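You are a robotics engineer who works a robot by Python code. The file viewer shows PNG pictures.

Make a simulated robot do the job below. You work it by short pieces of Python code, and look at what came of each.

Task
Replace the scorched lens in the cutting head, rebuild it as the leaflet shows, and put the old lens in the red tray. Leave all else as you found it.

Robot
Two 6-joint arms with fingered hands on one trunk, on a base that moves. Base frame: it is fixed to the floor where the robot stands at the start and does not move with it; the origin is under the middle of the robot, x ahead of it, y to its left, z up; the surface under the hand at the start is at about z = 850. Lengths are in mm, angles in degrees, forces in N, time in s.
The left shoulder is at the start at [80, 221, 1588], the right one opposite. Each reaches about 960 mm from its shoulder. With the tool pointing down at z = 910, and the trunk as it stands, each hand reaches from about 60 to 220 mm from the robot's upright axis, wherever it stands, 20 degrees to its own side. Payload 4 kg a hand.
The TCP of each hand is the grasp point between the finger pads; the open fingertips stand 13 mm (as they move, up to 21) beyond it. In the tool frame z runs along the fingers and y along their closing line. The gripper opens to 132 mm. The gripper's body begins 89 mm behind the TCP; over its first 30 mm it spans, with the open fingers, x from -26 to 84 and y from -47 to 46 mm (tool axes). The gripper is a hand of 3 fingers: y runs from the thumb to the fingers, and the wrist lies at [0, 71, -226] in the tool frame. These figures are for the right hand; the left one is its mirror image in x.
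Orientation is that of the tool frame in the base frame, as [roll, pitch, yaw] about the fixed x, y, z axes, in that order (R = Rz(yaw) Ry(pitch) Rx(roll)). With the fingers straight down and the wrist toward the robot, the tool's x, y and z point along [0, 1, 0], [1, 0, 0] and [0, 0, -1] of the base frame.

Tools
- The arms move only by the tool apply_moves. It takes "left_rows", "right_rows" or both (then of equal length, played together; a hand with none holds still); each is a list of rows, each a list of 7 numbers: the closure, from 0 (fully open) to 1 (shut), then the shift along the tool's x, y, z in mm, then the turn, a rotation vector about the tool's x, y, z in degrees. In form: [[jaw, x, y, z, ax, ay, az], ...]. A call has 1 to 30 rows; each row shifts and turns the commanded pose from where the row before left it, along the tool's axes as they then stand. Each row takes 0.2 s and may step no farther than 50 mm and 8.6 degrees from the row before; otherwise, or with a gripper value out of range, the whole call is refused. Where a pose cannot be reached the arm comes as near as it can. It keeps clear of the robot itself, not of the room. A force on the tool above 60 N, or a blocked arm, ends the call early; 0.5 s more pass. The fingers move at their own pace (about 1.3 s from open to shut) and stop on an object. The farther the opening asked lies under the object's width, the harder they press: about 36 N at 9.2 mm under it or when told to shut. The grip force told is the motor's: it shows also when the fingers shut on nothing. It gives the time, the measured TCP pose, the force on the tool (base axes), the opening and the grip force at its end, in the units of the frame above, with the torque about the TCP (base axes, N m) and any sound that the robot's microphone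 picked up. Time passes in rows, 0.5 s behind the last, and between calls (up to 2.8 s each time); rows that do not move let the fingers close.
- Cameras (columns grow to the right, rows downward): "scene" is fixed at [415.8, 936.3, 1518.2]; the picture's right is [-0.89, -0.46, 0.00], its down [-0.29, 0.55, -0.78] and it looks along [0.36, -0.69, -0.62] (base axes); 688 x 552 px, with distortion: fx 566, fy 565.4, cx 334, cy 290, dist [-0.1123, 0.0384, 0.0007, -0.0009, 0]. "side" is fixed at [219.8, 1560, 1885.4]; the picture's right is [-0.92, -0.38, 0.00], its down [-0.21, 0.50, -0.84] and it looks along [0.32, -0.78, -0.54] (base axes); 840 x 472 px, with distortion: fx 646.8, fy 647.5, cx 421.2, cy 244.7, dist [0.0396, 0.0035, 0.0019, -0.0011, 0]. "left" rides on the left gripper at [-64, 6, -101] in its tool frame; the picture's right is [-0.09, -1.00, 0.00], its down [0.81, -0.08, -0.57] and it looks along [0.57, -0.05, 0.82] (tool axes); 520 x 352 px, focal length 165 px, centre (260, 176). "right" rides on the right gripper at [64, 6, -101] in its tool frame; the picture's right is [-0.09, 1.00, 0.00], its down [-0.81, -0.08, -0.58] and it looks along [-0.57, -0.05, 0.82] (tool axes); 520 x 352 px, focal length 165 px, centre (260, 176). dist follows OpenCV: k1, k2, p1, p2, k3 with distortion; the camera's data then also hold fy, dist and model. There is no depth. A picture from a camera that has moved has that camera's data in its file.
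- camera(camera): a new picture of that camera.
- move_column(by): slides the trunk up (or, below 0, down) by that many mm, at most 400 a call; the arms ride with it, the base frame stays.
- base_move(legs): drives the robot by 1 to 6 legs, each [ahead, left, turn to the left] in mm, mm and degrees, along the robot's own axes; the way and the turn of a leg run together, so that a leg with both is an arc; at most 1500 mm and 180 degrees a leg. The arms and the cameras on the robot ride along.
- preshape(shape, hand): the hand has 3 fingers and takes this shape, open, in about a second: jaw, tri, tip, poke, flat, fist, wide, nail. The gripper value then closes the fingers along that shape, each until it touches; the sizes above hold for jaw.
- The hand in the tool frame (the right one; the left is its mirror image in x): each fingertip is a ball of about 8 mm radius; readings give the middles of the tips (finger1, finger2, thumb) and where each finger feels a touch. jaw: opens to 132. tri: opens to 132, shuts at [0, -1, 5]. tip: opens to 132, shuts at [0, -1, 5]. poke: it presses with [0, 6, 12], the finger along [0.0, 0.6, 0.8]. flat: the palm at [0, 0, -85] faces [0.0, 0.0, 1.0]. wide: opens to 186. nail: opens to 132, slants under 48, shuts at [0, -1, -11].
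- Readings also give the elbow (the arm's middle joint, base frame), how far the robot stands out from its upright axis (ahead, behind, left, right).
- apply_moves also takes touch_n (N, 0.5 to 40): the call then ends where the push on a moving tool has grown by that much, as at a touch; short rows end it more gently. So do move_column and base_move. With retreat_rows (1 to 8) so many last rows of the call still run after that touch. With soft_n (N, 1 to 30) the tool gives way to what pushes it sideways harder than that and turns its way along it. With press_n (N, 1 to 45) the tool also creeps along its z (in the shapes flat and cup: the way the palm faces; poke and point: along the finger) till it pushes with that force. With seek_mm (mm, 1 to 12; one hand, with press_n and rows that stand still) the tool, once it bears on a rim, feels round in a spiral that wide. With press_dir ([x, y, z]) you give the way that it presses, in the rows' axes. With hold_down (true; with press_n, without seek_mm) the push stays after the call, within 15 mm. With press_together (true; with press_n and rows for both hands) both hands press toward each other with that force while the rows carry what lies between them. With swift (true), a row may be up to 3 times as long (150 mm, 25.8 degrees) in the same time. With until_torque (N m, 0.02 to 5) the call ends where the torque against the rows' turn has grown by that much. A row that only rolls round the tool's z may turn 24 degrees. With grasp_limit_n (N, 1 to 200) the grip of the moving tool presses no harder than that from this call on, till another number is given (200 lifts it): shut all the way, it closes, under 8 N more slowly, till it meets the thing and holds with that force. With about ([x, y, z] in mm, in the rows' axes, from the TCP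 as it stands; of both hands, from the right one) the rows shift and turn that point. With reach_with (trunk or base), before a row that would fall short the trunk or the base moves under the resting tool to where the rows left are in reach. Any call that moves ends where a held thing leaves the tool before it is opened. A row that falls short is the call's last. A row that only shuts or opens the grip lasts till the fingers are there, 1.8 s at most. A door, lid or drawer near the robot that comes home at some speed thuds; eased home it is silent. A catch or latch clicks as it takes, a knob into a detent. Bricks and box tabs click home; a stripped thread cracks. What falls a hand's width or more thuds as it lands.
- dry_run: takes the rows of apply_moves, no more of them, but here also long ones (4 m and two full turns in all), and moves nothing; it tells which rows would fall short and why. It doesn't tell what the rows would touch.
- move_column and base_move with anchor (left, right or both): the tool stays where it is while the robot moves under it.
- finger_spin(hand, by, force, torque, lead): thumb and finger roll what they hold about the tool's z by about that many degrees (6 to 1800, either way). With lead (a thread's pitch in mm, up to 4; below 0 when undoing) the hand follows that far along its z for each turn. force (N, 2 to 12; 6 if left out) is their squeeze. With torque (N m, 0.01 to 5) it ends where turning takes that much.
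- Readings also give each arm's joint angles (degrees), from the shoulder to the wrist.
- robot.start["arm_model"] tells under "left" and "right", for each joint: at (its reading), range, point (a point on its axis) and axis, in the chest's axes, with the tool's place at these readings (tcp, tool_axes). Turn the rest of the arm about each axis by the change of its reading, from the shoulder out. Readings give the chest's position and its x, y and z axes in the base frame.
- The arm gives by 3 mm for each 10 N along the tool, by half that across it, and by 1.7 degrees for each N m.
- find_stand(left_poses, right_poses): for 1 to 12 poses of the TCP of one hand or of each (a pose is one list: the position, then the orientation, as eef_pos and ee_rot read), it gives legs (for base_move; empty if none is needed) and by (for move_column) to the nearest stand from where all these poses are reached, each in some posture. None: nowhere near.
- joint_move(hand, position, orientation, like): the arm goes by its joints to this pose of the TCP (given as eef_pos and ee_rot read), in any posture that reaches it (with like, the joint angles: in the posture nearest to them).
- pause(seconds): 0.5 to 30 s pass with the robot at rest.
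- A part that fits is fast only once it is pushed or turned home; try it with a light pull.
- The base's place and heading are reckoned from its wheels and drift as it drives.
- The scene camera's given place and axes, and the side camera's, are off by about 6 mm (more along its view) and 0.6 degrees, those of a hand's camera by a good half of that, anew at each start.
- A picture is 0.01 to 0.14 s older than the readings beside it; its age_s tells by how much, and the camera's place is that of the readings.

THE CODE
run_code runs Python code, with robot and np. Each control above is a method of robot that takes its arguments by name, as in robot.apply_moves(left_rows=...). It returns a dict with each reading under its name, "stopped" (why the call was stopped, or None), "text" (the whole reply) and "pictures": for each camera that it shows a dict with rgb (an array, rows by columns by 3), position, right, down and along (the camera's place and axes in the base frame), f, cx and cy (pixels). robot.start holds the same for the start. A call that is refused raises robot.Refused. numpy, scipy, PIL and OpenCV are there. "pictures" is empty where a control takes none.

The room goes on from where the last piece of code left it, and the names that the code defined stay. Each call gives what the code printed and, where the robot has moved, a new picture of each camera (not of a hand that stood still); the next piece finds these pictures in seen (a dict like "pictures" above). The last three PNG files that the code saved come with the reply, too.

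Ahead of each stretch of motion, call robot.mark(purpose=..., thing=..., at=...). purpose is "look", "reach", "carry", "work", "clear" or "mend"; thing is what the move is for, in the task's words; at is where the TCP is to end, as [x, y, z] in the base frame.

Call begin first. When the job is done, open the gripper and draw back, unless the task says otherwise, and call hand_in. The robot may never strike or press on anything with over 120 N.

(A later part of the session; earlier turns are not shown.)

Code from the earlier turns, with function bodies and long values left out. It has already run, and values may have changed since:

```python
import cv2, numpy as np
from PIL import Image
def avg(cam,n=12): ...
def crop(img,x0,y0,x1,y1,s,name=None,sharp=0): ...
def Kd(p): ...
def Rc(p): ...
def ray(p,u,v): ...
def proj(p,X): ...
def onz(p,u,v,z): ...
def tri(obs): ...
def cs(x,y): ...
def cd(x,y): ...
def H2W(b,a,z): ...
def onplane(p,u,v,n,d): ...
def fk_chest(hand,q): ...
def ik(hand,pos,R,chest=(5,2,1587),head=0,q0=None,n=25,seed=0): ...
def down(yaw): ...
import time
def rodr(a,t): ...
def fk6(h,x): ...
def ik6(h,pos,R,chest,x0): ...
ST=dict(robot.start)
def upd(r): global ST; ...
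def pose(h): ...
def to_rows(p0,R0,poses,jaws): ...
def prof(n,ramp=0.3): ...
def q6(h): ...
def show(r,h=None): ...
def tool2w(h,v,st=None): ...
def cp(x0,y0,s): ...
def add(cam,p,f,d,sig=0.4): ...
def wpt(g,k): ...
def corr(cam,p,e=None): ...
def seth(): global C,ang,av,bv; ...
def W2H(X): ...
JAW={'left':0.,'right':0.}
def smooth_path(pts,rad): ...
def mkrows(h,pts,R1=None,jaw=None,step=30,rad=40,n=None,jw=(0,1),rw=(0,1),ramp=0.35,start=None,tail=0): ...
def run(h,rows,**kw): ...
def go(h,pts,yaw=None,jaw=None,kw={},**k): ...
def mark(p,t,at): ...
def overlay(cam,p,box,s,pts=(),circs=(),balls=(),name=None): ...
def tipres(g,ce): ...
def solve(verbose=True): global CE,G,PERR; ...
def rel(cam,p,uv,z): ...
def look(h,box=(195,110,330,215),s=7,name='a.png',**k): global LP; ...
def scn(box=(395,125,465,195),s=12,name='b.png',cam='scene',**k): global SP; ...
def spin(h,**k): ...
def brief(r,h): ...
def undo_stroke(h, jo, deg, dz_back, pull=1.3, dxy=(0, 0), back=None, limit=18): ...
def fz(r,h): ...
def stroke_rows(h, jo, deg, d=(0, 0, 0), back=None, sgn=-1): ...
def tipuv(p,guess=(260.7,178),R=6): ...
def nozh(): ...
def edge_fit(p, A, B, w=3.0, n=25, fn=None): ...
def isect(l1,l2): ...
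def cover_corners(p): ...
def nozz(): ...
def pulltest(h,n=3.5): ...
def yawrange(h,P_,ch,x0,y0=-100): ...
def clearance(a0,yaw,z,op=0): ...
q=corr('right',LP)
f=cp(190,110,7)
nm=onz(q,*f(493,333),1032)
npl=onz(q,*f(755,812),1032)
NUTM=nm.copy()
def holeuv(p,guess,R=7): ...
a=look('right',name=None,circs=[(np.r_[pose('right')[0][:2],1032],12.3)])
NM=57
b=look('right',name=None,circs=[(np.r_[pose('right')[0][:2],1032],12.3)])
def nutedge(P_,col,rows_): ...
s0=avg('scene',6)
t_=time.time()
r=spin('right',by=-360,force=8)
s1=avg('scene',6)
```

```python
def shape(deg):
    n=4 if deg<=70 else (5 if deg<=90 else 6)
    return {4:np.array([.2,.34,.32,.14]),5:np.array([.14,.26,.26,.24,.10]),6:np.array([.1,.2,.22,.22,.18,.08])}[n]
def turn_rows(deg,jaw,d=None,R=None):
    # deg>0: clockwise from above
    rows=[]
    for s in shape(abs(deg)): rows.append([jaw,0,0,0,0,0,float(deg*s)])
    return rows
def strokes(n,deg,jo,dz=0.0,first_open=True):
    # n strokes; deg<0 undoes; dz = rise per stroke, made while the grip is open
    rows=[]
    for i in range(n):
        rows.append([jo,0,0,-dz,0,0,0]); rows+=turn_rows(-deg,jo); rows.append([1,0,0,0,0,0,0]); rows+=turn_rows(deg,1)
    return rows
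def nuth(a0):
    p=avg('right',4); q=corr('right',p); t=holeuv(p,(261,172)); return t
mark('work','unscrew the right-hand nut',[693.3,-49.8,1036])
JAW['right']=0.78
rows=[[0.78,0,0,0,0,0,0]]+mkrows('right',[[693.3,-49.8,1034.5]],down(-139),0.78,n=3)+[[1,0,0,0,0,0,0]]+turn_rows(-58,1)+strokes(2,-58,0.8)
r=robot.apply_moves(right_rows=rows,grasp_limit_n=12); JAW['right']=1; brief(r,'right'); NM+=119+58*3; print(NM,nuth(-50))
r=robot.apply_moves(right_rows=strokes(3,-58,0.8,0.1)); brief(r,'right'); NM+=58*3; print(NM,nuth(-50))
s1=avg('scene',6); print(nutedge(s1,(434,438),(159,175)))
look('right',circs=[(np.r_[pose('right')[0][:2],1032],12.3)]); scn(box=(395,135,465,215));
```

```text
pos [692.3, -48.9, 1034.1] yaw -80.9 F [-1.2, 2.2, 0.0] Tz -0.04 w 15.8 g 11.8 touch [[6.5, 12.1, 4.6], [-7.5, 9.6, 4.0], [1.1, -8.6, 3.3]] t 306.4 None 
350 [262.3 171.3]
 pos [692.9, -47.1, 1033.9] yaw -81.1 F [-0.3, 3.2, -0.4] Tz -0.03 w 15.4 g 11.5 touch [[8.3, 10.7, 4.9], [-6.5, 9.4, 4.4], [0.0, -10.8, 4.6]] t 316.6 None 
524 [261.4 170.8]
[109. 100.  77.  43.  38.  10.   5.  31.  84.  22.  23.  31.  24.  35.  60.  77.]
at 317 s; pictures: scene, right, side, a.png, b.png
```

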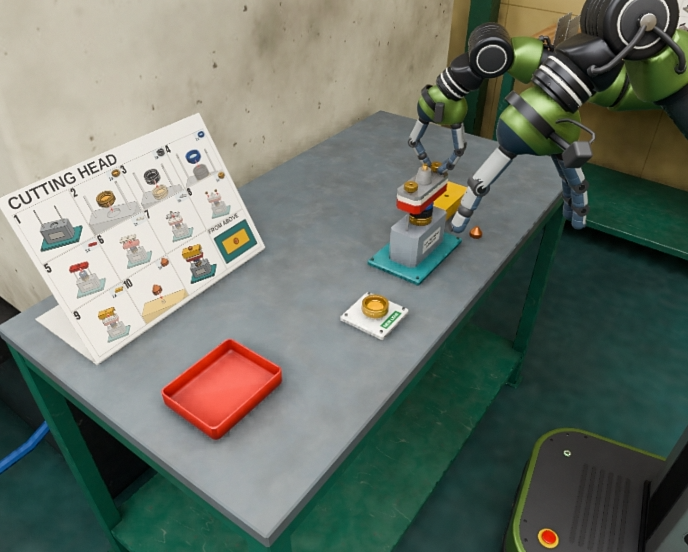

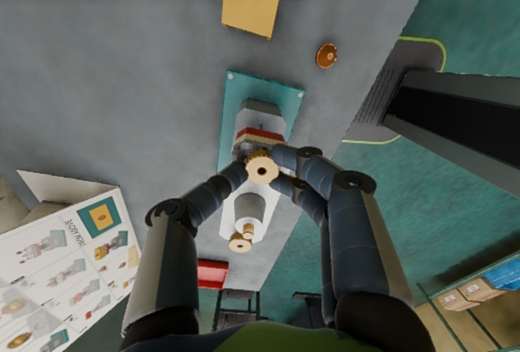

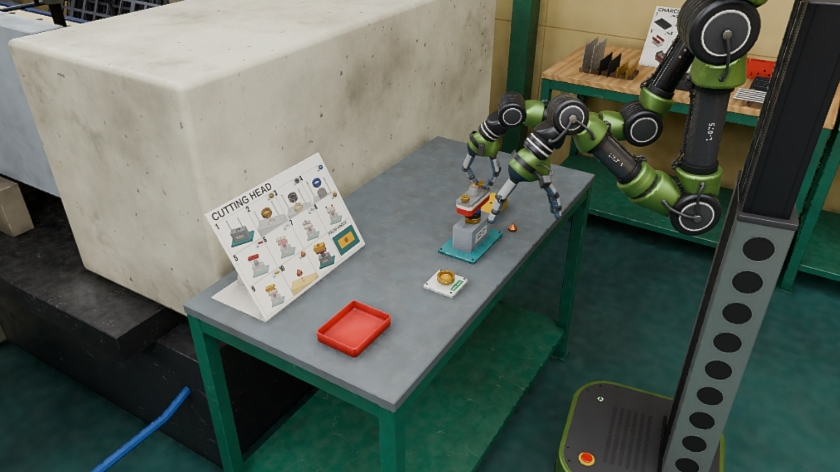

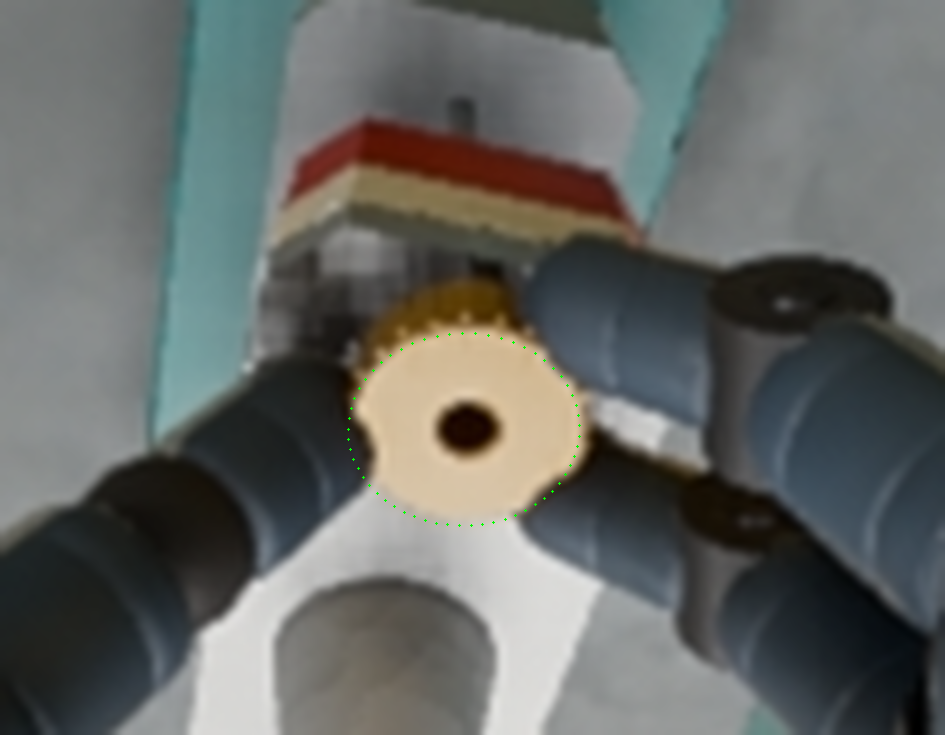

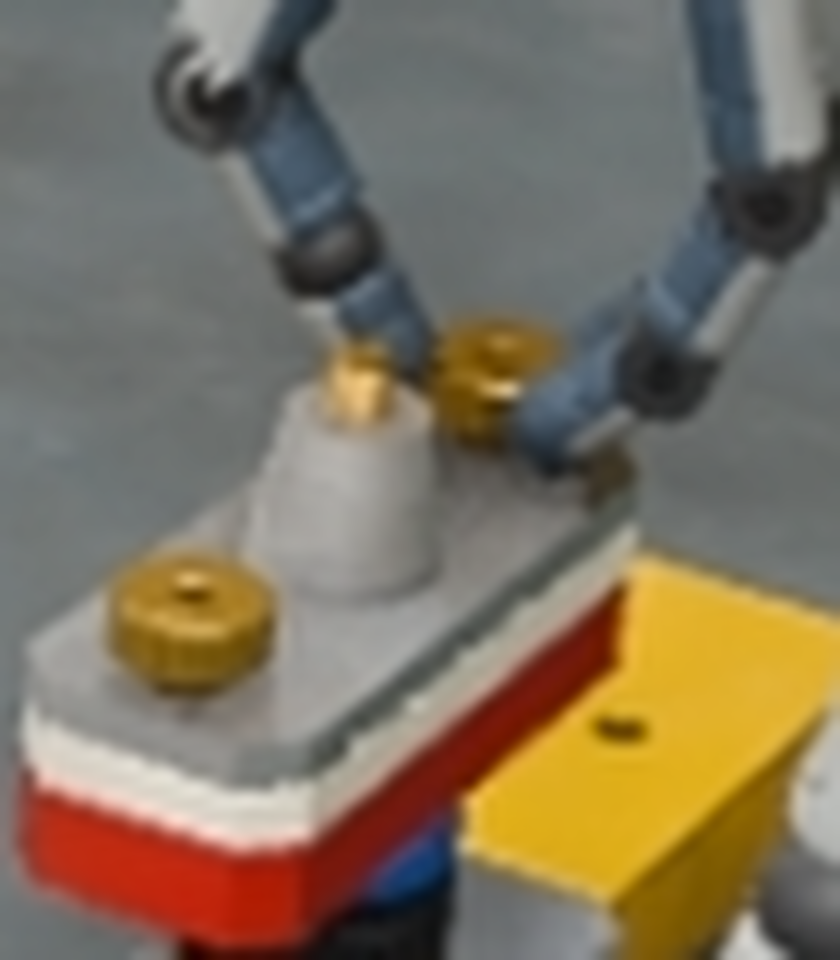

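```python
def undo_loop(ncalls,deg,n,jo,total,test_from,dz=0.12,every=1):
    for i in range(ncalls):
        F=np.array(ST['right_wrist_force']); p,R=pose('right')
        rows=strokes(n,-deg,jo,dz)
        if np.hypot(F[0],F[1])>4:
            d=R.T@np.r_[F[:2]*0.12,0]; rows[0][1]+=float(d[0]); rows[0][2]+=float(d[1])
        r=robot.apply_moves(right_rows=rows); brief(r,'right'); total+=deg*n
        t=nuth(0); print('   turned',total,'hole',t)
        if r['stopped'] or np.linalg.norm(r['right_wrist_force'])>10 or abs(t[1]-171)>4 or abs(t[0]-261.5)>4: return total,False
        if total>=test_from and i%every==every-1 and pulltest('right',3): return total,True
    return total,False
NM,free=undo_loop(6,58,3,0.8,NM,850,every=2); print(NM,free)
s1=avg('scene',6); print(nutedge(s1,(434,438),(157,175)))
look('right',circs=[(np.r_[pose('right')[0][:2],1032],12.3)]); scn(box=(395,135,465,215));
```

```text
pos [693.7, -48.5, 1035.3] yaw -80.7 F [-1.3, 2.2, 0.8] Tz 0.0 w 15.1 g 11.6 touch [[7.4, 11.3, 4.5], [-8.4, 10.1, 4.9], [-0.7, -10.8, 3.5]] t 326.9 None 
   turned 698 hole [261.6 171.2]
 pos [692.3, -49.3, 1035.5] yaw -80.8 F [-2.0, 4.3, -0.3] Tz -0.03 w 16.9 g 11.6 touch [[8.8, 11.2, 5.2], [-7.6, 7.9, 5.6], [2.0, -11.4, 3.0]] t 337.9 None 
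   turned 872 hole [260.1 170.4]
 pos [692.2, -49.1, 1035.7] yaw -80.8 F [-1.4, 3.1, 0.3] Tz -0.04 w 16.9 g 11.1 touch [[8.3, 11.1, 5.2], [-8.2, 8.0, 5.8], [2.5, -11.4, 3.1]] t 339.3 stopped in row 4 (right hand): the force on the tool changed by as much as was asked; the commanded pose now lies on the row's line, as far along as the tool got 
 pos [693.2, -47.2, 1035.6] yaw -81.0 F [0.0, 3.9, 0.7] Tz -0.02 w 16.3 g 12.4 touch [[8.1, 12.0, 4.8], [-7.1, 9.7, 5.2], [0.7, -9.7, 4.7]] t 350.2 None 
   turned 1046 hole [261.2 170.6]
 pos [692.9, -48.1, 1035.9] yaw -81.1 F [-1.0, 2.7, 0.0] Tz -0.02 w 13.3 g 12.7 touch [[6.6, 11.9, 5.3], [-7.1, 9.8, 4.6], [0.7, -10.2, 3.7]] t 360.6 None 
   turned 1220 hole [261.8 170.9]
 pos [692.7, -48.2, 1036.1] yaw -80.9 F [0.3, 3.8, -0.1] Tz -0.02 w 13.3 g 12.0 touch [[7.2, 11.4, 4.7], [-7.9, 9.8, 5.9], [-0.1, -10.1, 4.4]] t 361.8 stopped in row 4 (right hand): the force on the tool changed by as much as was asked; the commanded pose now lies on the row's line, as far along as the tool got 
 pos [693.4, -47.1, 1036.5] yaw -81.0 F [2.0, 3.5, -0.2] Tz -0.01 w 17.1 g 12.2 touch [[9.0, 10.8, 5.1], [-6.8, 10.9, 4.5], [1.8, -10.9, 3.3]] t 372.8 None 
   turned 1394 hole [261.7 170.2]
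 pos [693.3, -47.5, 1036.9] yaw -81.0 F [-1.1, 1.7, -0.2] Tz -0.04 w 14.4 g 12.3 touch [[7.8, 10.9, 5.1], [-7.4, 8.6, 5.2], [0.1, -10.0, 4.2]] t 382.9 None 
   turned 1568 hole [261.5 170.5]
 pos [693.1, -47.5, 1037.0] yaw -81.0 F [0.6, 2.6, -0.3] Tz -0.02 w 14.3 g 12.0 touch [[8.3, 11.0, 5.0], [-6.6, 10.0, 4.9], [0.1, -9.8, 4.2]] t 384.1 stopped in row 3 (right hand): the force on the tool changed by as much as was asked; the commanded pose now lies on the row's line, as far along as the tool got 
1568 False
[113. 110. 102.  79.  48.  27.   4.  13.  76.  56.  18.  25.  30.  33.  24.  49.  72.  80.]
at 384 s; pictures: scene, side, a.png, b.png
```

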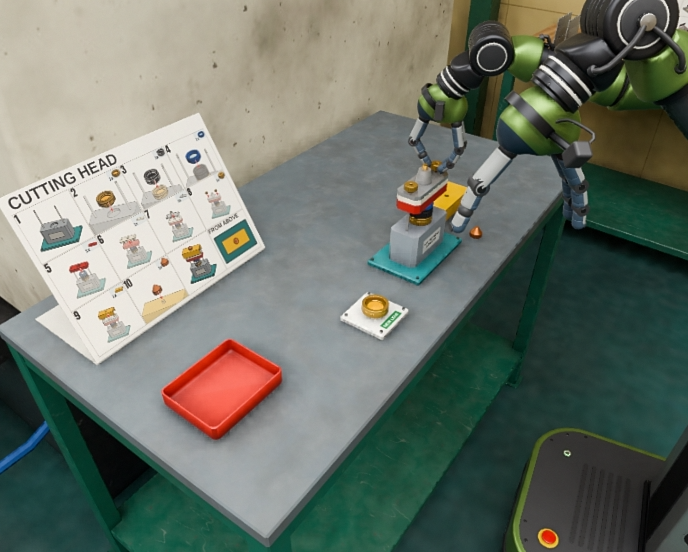

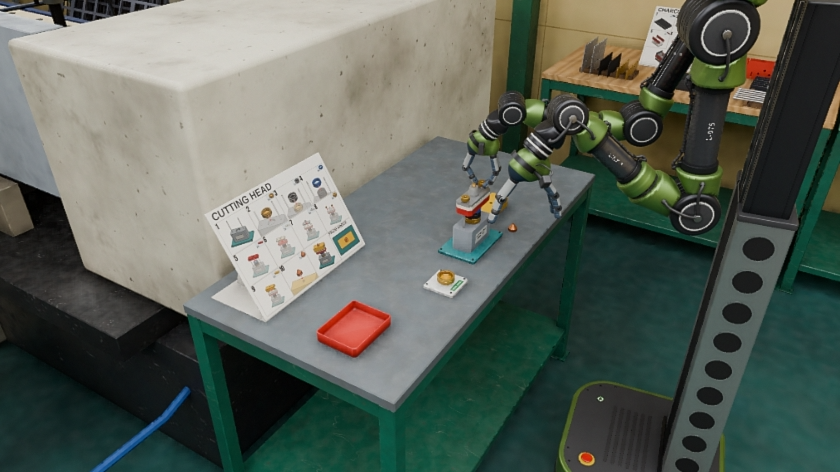

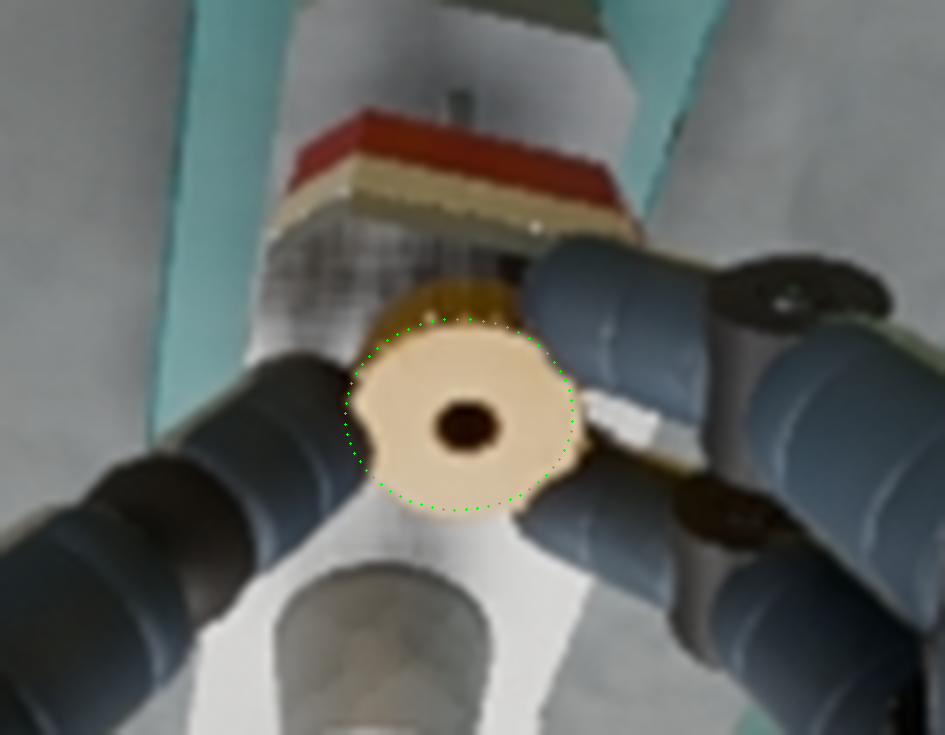

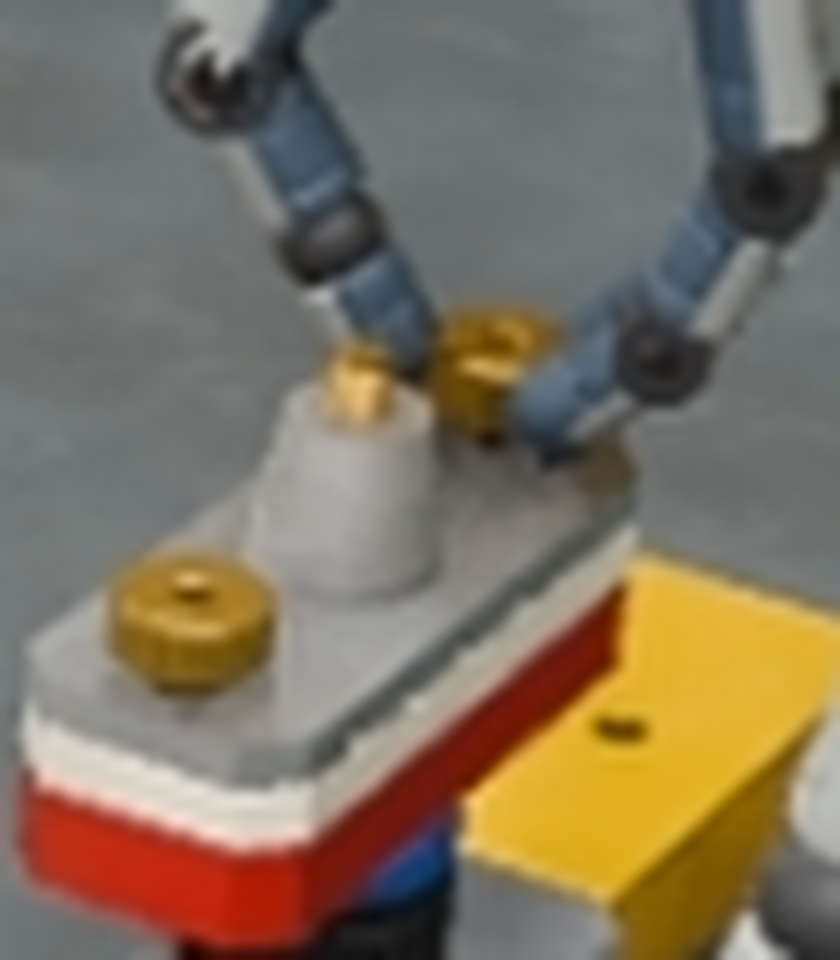

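```python
NM,free=undo_loop(6,63,3,0.8,NM,850,dz=0.1,every=2); print(NM,free)
s1=avg('scene',6); print(nutedge(s1,(434,438),(157,175)))
look('right',circs=[(np.r_[pose('right')[0][:2],1032],12.3)]); scn(box=(395,135,465,215));
```

```text
pos [691.6, -47.5, 1037.5] yaw -80.9 F [-3.1, 4.8, -0.1] Tz -0.03 w 17.7 g 11.8 touch [[9.8, 11.1, 4.8], [-7.1, 8.1, 5.2], [2.1, -11.0, 3.1]] t 395.1 None 
   turned 1757 hole [260.4 169.5]
 pos [691.4, -45.7, 1037.4] yaw -80.7 F [-3.2, 4.0, -0.5] Tz -0.08 w 16.5 g 12.3 touch [[9.3, 11.4, 4.6], [-6.4, 7.6, 5.0], [3.4, -10.7, 3.0]] t 406.3 None 
   turned 1946 hole [260.  168.5]
 pos [690.9, -45.8, 1037.5] yaw -80.6 F [-2.1, 4.5, -0.3] Tz -0.01 w 15.7 g 11.8 touch [[8.8, 10.5, 4.7], [-6.4, 6.0, 5.1], [3.2, -11.8, 2.6]] t 407.4 stopped in row 3 (right hand): the force on the tool changed by as much as was asked; the commanded pose now lies on the row's line, as far along as the tool got 
 pos [690.4, -46.5, 1036.7] yaw -80.7 F [-2.6, 1.6, 0.5] Tz 0.0 w 18.0 g 11.6 touch [[8.3, 11.3, 5.3], [-8.3, 6.9, 4.3], [-0.2, -10.7, 2.9]] t 418.0 None 
   turned 2135 hole [259.3 170.6]
 pos [691.1, -44.5, 1037.2] yaw -81.2 F [-1.8, 6.4, 0.7] Tz -0.2 w 16.8 g 12.0 touch [[10.0, 11.3, 5.7], [-5.8, 4.9, 4.6], [0.3, -11.0, 3.5]] t 428.0 None 
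   turned 2324 hole [258.9 167.1]
 pos [690.7, -44.5, 1039.1] yaw -81.0 F [-1.7, 2.0, 0.6] Tz -0.05 w 14.8 g 11.5 touch [[10.8, 10.6, 6.7], [-5.7, 6.3, 4.4], [1.0, -11.0, 3.0]] t 429.2 stopped in row 4 (right hand): the force on the tool changed by as much as was asked; the commanded pose now lies on the row's line, as far along as the tool got 
 pos [689.0, -44.1, 1037.9] yaw -81.4 F [-4.1, 4.2, 0.2] Tz -0.2 w 15.9 g 12.0 touch [[9.6, 8.5, 5.9], [-6.3, 0.0, 2.1], [1.8, -12.9, 1.5]] t 440.4 None 
   turned 2513 hole [256.1 166. ]
2513 False
[115. 111.  95.  53.  39.  54.  56.  93. 113. 116. 107.  88.  69.  53.  47.  49.  62.  68.]
at 440 s; pictures: scene, right, side, a.png, b.png
```

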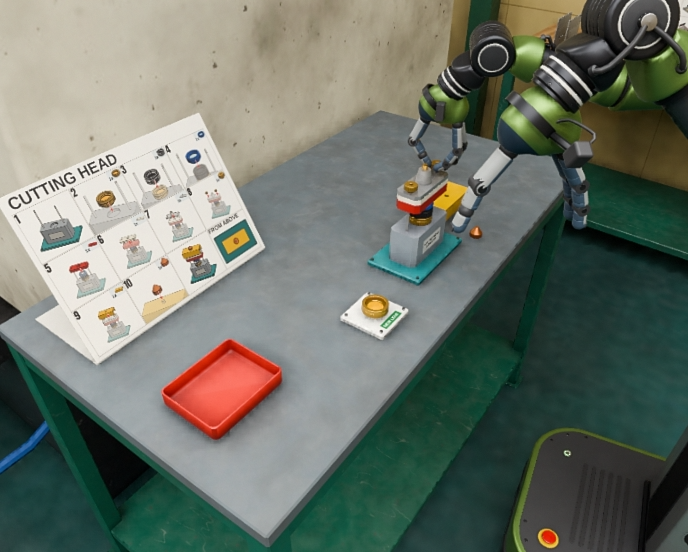

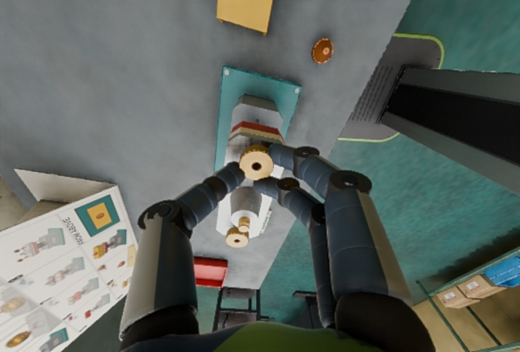

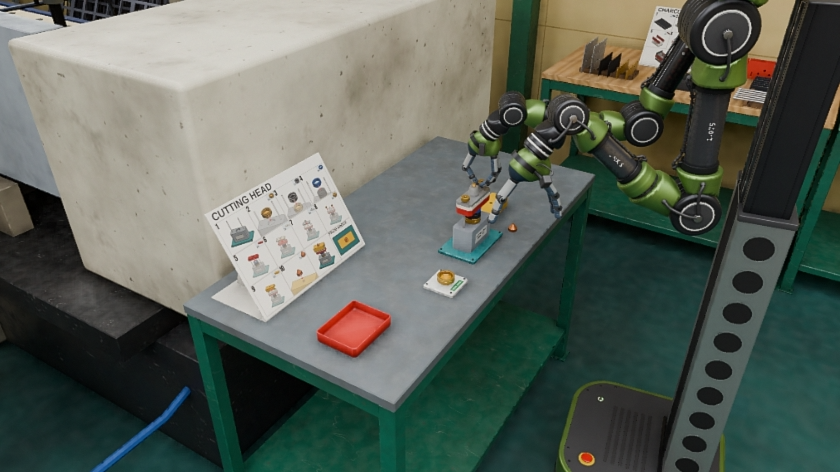

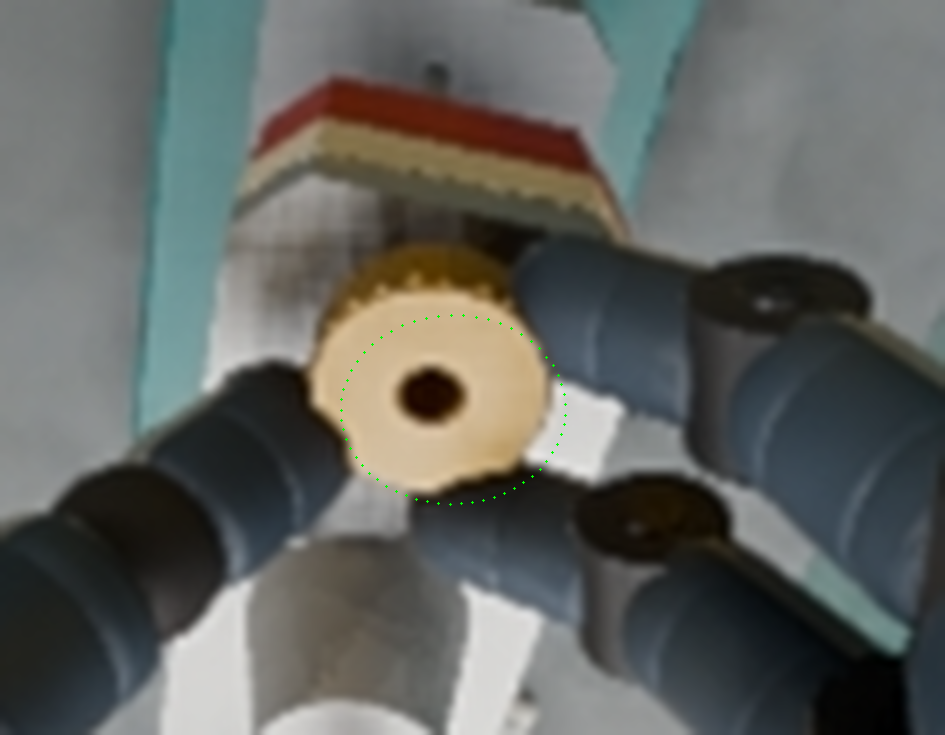

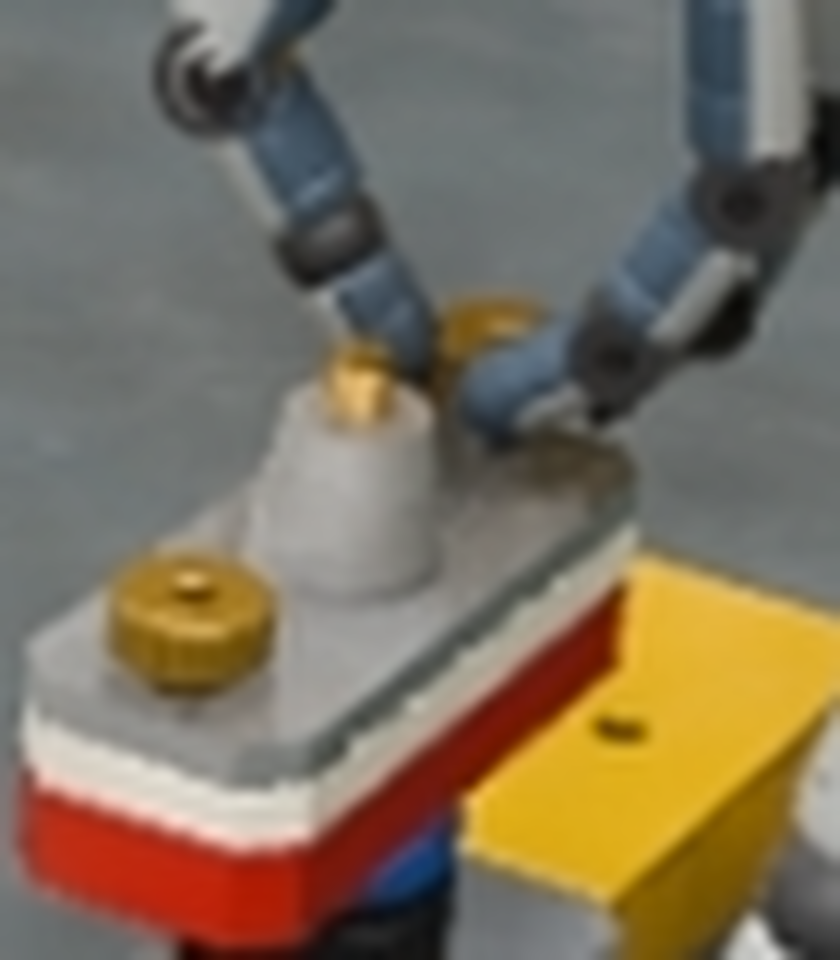

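```python
def offs(t,ref=(261.3,171.6)):
    # tool x,y of the nut's axis from its hole in the picture
    return np.array([-(t[1]-ref[1])/1.2,(t[0]-ref[0])/1.42])
def undo_loop(ncalls,deg,n,jo,total,test_from,dz=0.12,every=1,gain=0.6):
    for i in range(ncalls):
        o=offs(nuth(0)); rows=strokes(n,-deg,jo,dz)
        if np.linalg.norm(o)>0.8:
            g_=gain if np.linalg.norm(o)<3 else .9
            rows[1][1]+=float(o[0]*g_); rows[1][2]+=float(o[1]*g_)
        r=robot.apply_moves(right_rows=rows); brief(r,'right'); total+=deg*n
        t=nuth(0); print('   turned',total,'hole',t)
        if r['stopped'] or np.linalg.norm(r['right_wrist_force'])>10 or abs(t[1]-171)>4 or abs(t[0]-261.5)>4: return total,False
        if total>=test_from and i%every==every-1 and pulltest('right',3): return total,True
    return total,False
mark('mend','right-hand nut: re-centre the grip',[693,-49,1038])
NM,free=undo_loop(1,60,2,0.78,NM,850,dz=0.1,every=1); print(NM,free)
s1=avg('scene',6); print(nutedge(s1,(434,438),(157,175)))
look('right',circs=[(np.r_[pose('right')[0][:2],1037],12.3)]); scn(box=(395,135,465,215));
```

```text
Traceback (most recent call last):
  File "code52", line 17, in <module>
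    NM,free=undo_loop(1,60,2,0.78,NM,850,dz=0.1,every=1); print(NM,free)
            ~~~~~~~~~^^^^^^^^^^^^^^^^^^^^^^^^^^^^^^^^^^^
  File "code52", line 11, in undo_loop
    r=robot.apply_moves(right_rows=rows); brief(r,'right'); total+=deg*n
Refused: row 2 steps farther than a row can; nothing moved
at 440 s; pictures: scene, side
```

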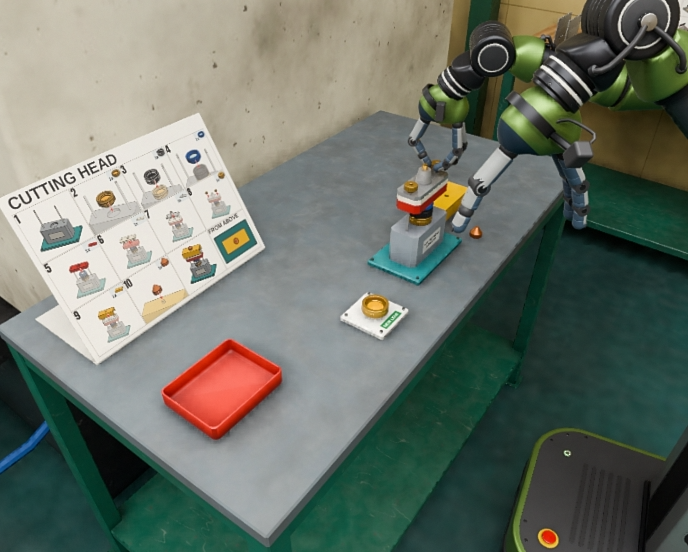

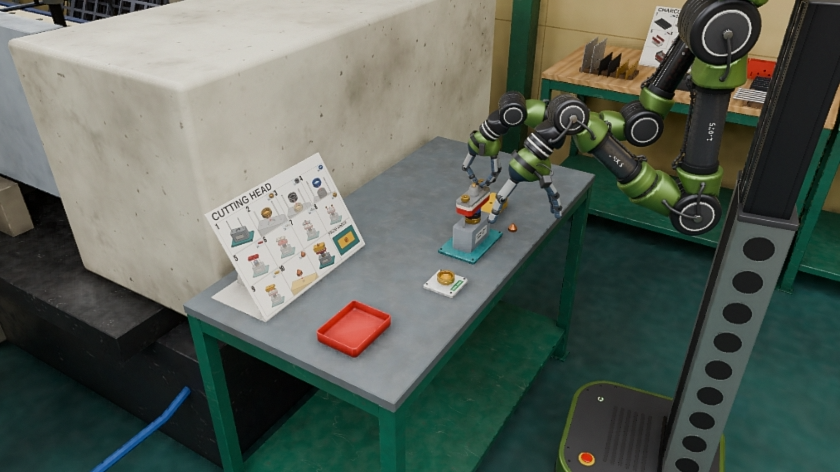

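```python
def split(deg):
    mid=deg-8-9; n=int(np.ceil(mid/23.5)); return [8]+[mid/n]*n+[9]
def strokes(n,deg,jo,dz=0.0,d=(0,0),back0=None):
    sg=np.sign(deg); rows=[]
    for i in range(n):
        rows.append([jo,0,0,0,0,0,0])
        for k,a_ in enumerate(split(abs(deg) if (i or back0 is None) else back0)):
            rows.append([jo,float(d[0]) if i==0 and k==0 else 0,float(d[1]) if i==0 and k==0 else 0,-dz if k==0 else 0,0,0,float(-sg*a_)])
        rows.append([1,0,0,0,0,0,0])
        rows+=[[1,0,0,0,0,0,float(sg*a_)] for a_ in split(abs(deg))]
    return rows
def undo_loop(ncalls,deg,n,jo,total,test_from,dz=0.12,every=1,gain=0.6):
    for i in range(ncalls):
        o=offs(nuth(0)); m=np.linalg.norm(o)
        rows=strokes(n,-deg,jo,dz,o*(0 if m<.8 else gain if m<3 else .9))
        r=robot.apply_moves(right_rows=rows); brief(r,'right'); total+=deg*n
        t=nuth(0); print('   turned',total,'hole',t)
        if r['stopped'] or np.linalg.norm(r['right_wrist_force'])>10 or abs(t[1]-171)>4 or abs(t[0]-261.5)>4: return total,False
        if total>=test_from and i%every==every-1 and pulltest('right',3): return total,True
    return total,False
mark('work','unscrew the right-hand nut',[693,-49,1038])
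NM,free=undo_loop(1,60,3,0.78,NM,850,dz=0.1,every=1); print(NM,free)
s1=avg('scene',6); print(nutedge(s1,(434,438),(157,175)))
look('right',circs=[(np.r_[pose('right')[0][:2],1037],12.3)]); scn(box=(395,135,465,215));
```

```text
pos [693.2, -43.0, 1038.2] yaw -81.4 F [-2.4, 9.9, -0.3] Tz -0.14 w 16.8 g 12.1 touch [[9.9, 14.4, 5.7], [-6.1, 5.0, 2.9], [2.0, -7.9, 1.7]] t 452.0 None 
   turned 2693 hole [263.4 166.4]
2693 False
[114. 108.  91.  56.  44.  57.  64.  98. 115. 117. 104.  86.  70.  52.  47.  54.  60.  65.]
at 452 s; pictures: scene, right, side, a.png, b.png
```

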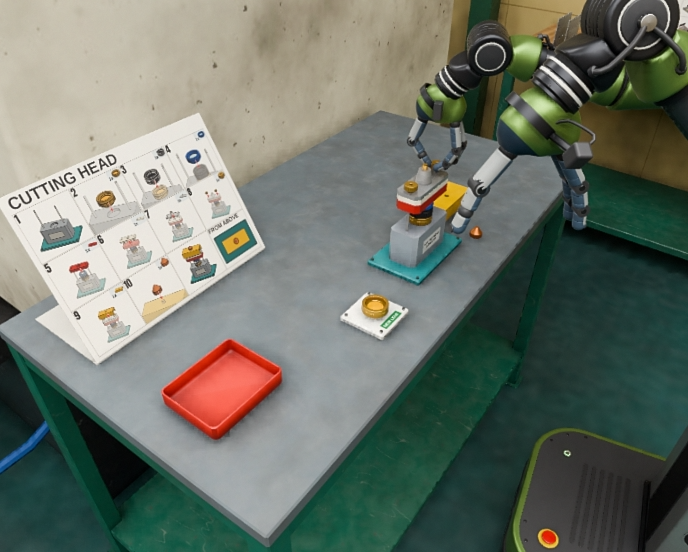

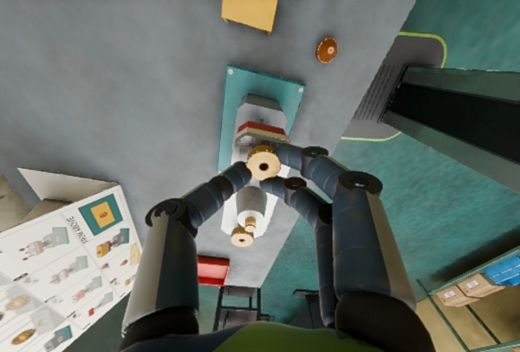

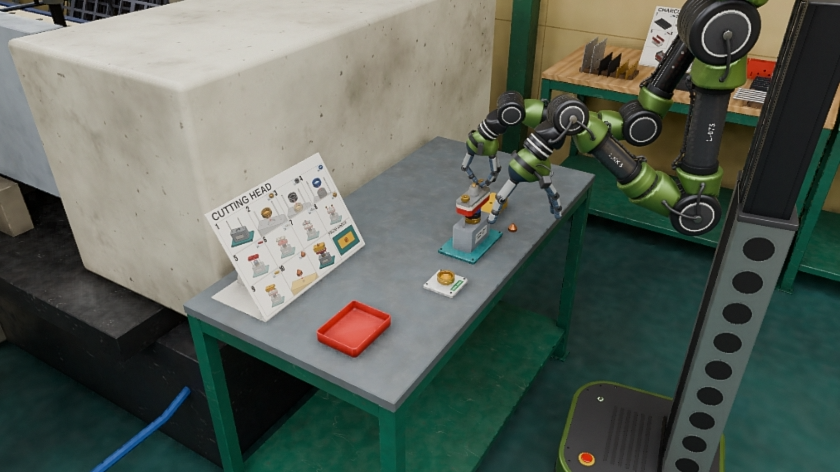

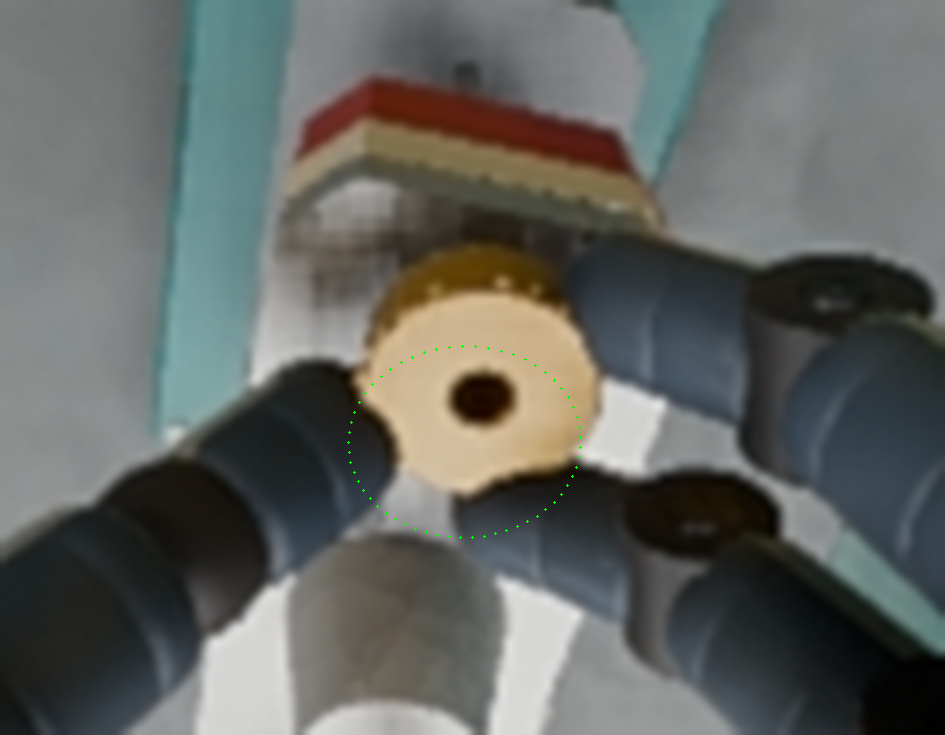

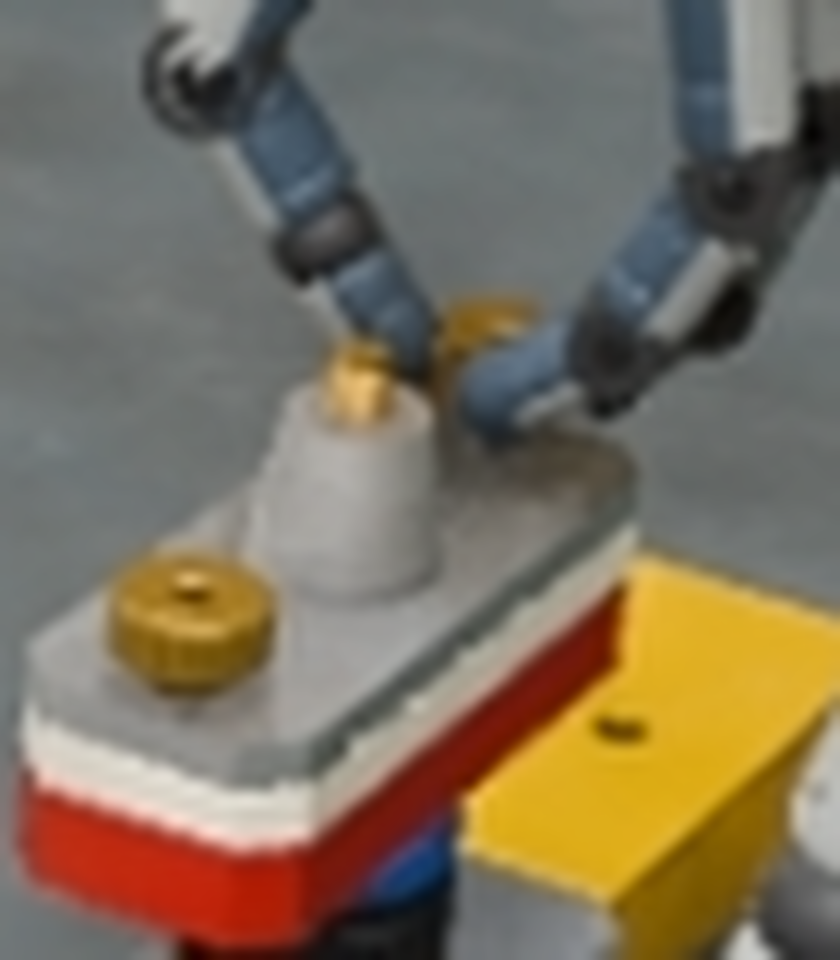

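```python
mark('mend','right-hand nut: re-centre the grip',[693,-49,1038])
r=robot.apply_moves(right_rows=[[0.76,0,0,0,0,0,0],[0.76,2.5,0.5,0,0,0,6],[0.76,0,0,0,0,0,8],[0.76,0,0,0,0,0,4],[0.76,0,0,0,0,0,0],[0.76,0,0,0,0,0,0]]); JAW['right']=.76; brief(r,'right')
t=nuth(0); print(t,offs(t))
look('right',circs=[(np.r_[pose('right')[0][:2],1037],12.3)]); scn(box=(395,135,465,215));
```

```text
pos [695.2, -50.1, 1038.4] yaw -99.3 F [-0.36, -0.21, 0.09] Tz -0.03 w 31.0 g 0.0 touch None t 455.4 None 
[264.8 172.5] [-0.8  2.4]
at 455 s; pictures: scene, right, side, a.png, b.png
```

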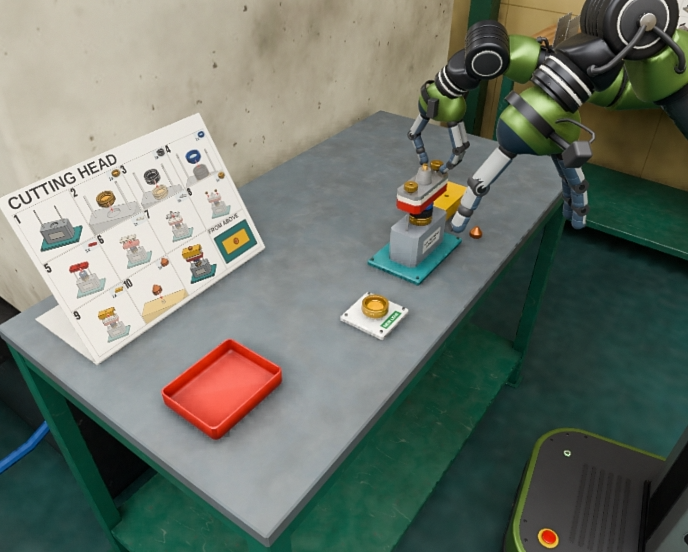

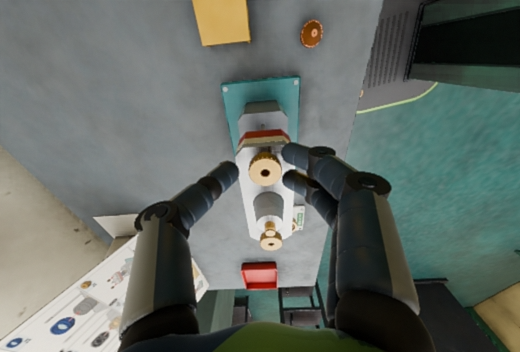

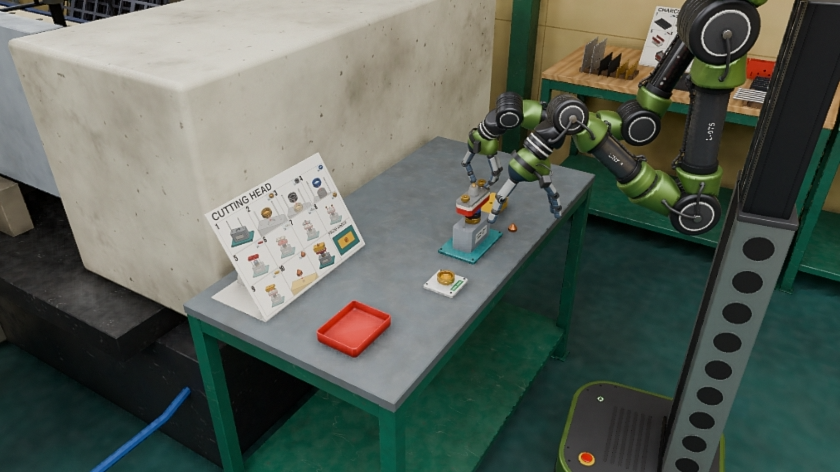

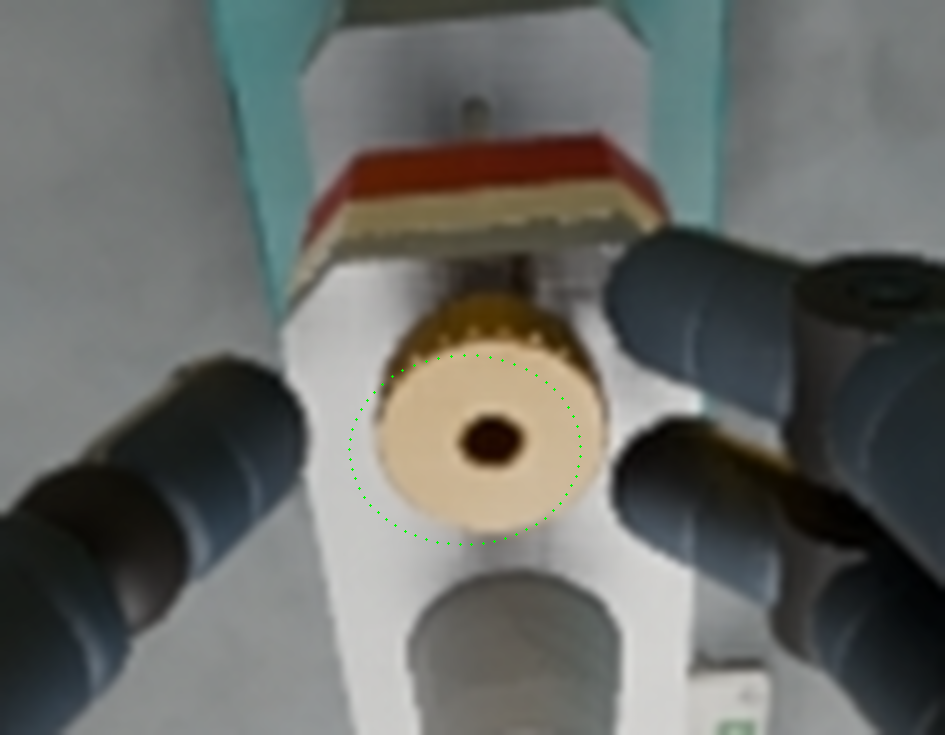

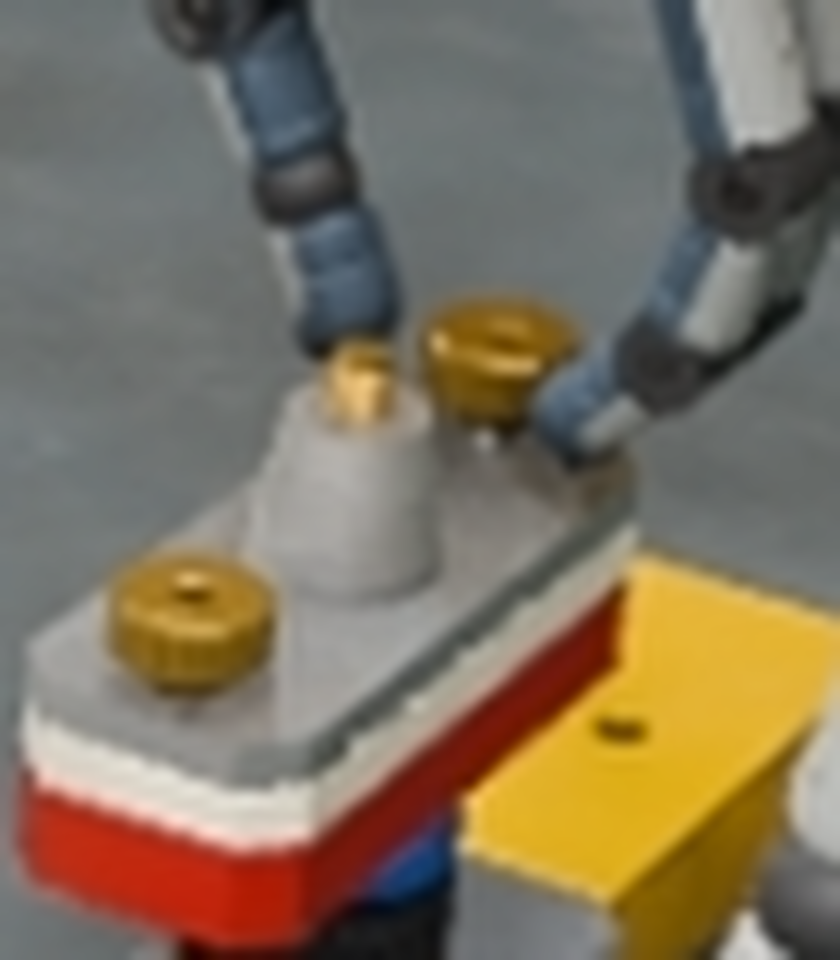

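```python
mark('work','right-hand nut: lift it off the rod',[693,-49.5,1052])
r=robot.apply_moves(right_rows=[[0.76,0,2.4,0,0,0,0],[1,0,0,0,0,0,0],[1,0,0,0,0,0,0],[1,0,0,0,0,0,0]],grasp_limit_n=12); JAW['right']=1; brief(r,'right')
t=nuth(0); print(t,offs(t)); NUTM_OFF=pose('right'); NUTM_PIC=avg('right',4)
free=pulltest('right',4); print(free)
look('right',circs=[(np.r_[pose('right')[0][:2],1037],12.3)]); scn(box=(395,135,465,215));
```

```text
pos [693.9, -51.2, 1037.9] yaw -99.3 F [-0.06, 0.07, 0.2] Tz -0.05 w 15.6 g 8.3 touch [[7.3, 9.8, 4.9], [-8.2, 13.2, 4.6], [-0.1, -9.8, 4.0]] t 457.0 None 
[262.2 173.9] [-1.9  0.7]
 pos [692.3, -51.2, 1039.1] yaw -99.3 F [0.8, 0.0, -0.5] Tz -0.01 w 16.5 g 12.4 touch [[8.0, 10.2, 5.9], [-8.0, 13.3, 5.3], [-1.5, -9.2, 4.0]] t 458.3 stopped in row 4 (right hand): the force on the tool changed by as much as was asked; the commanded pose now lies on the row's line, as far along as the tool got 
False
at 458 s; pictures: scene, right, side, a.png, b.png
```

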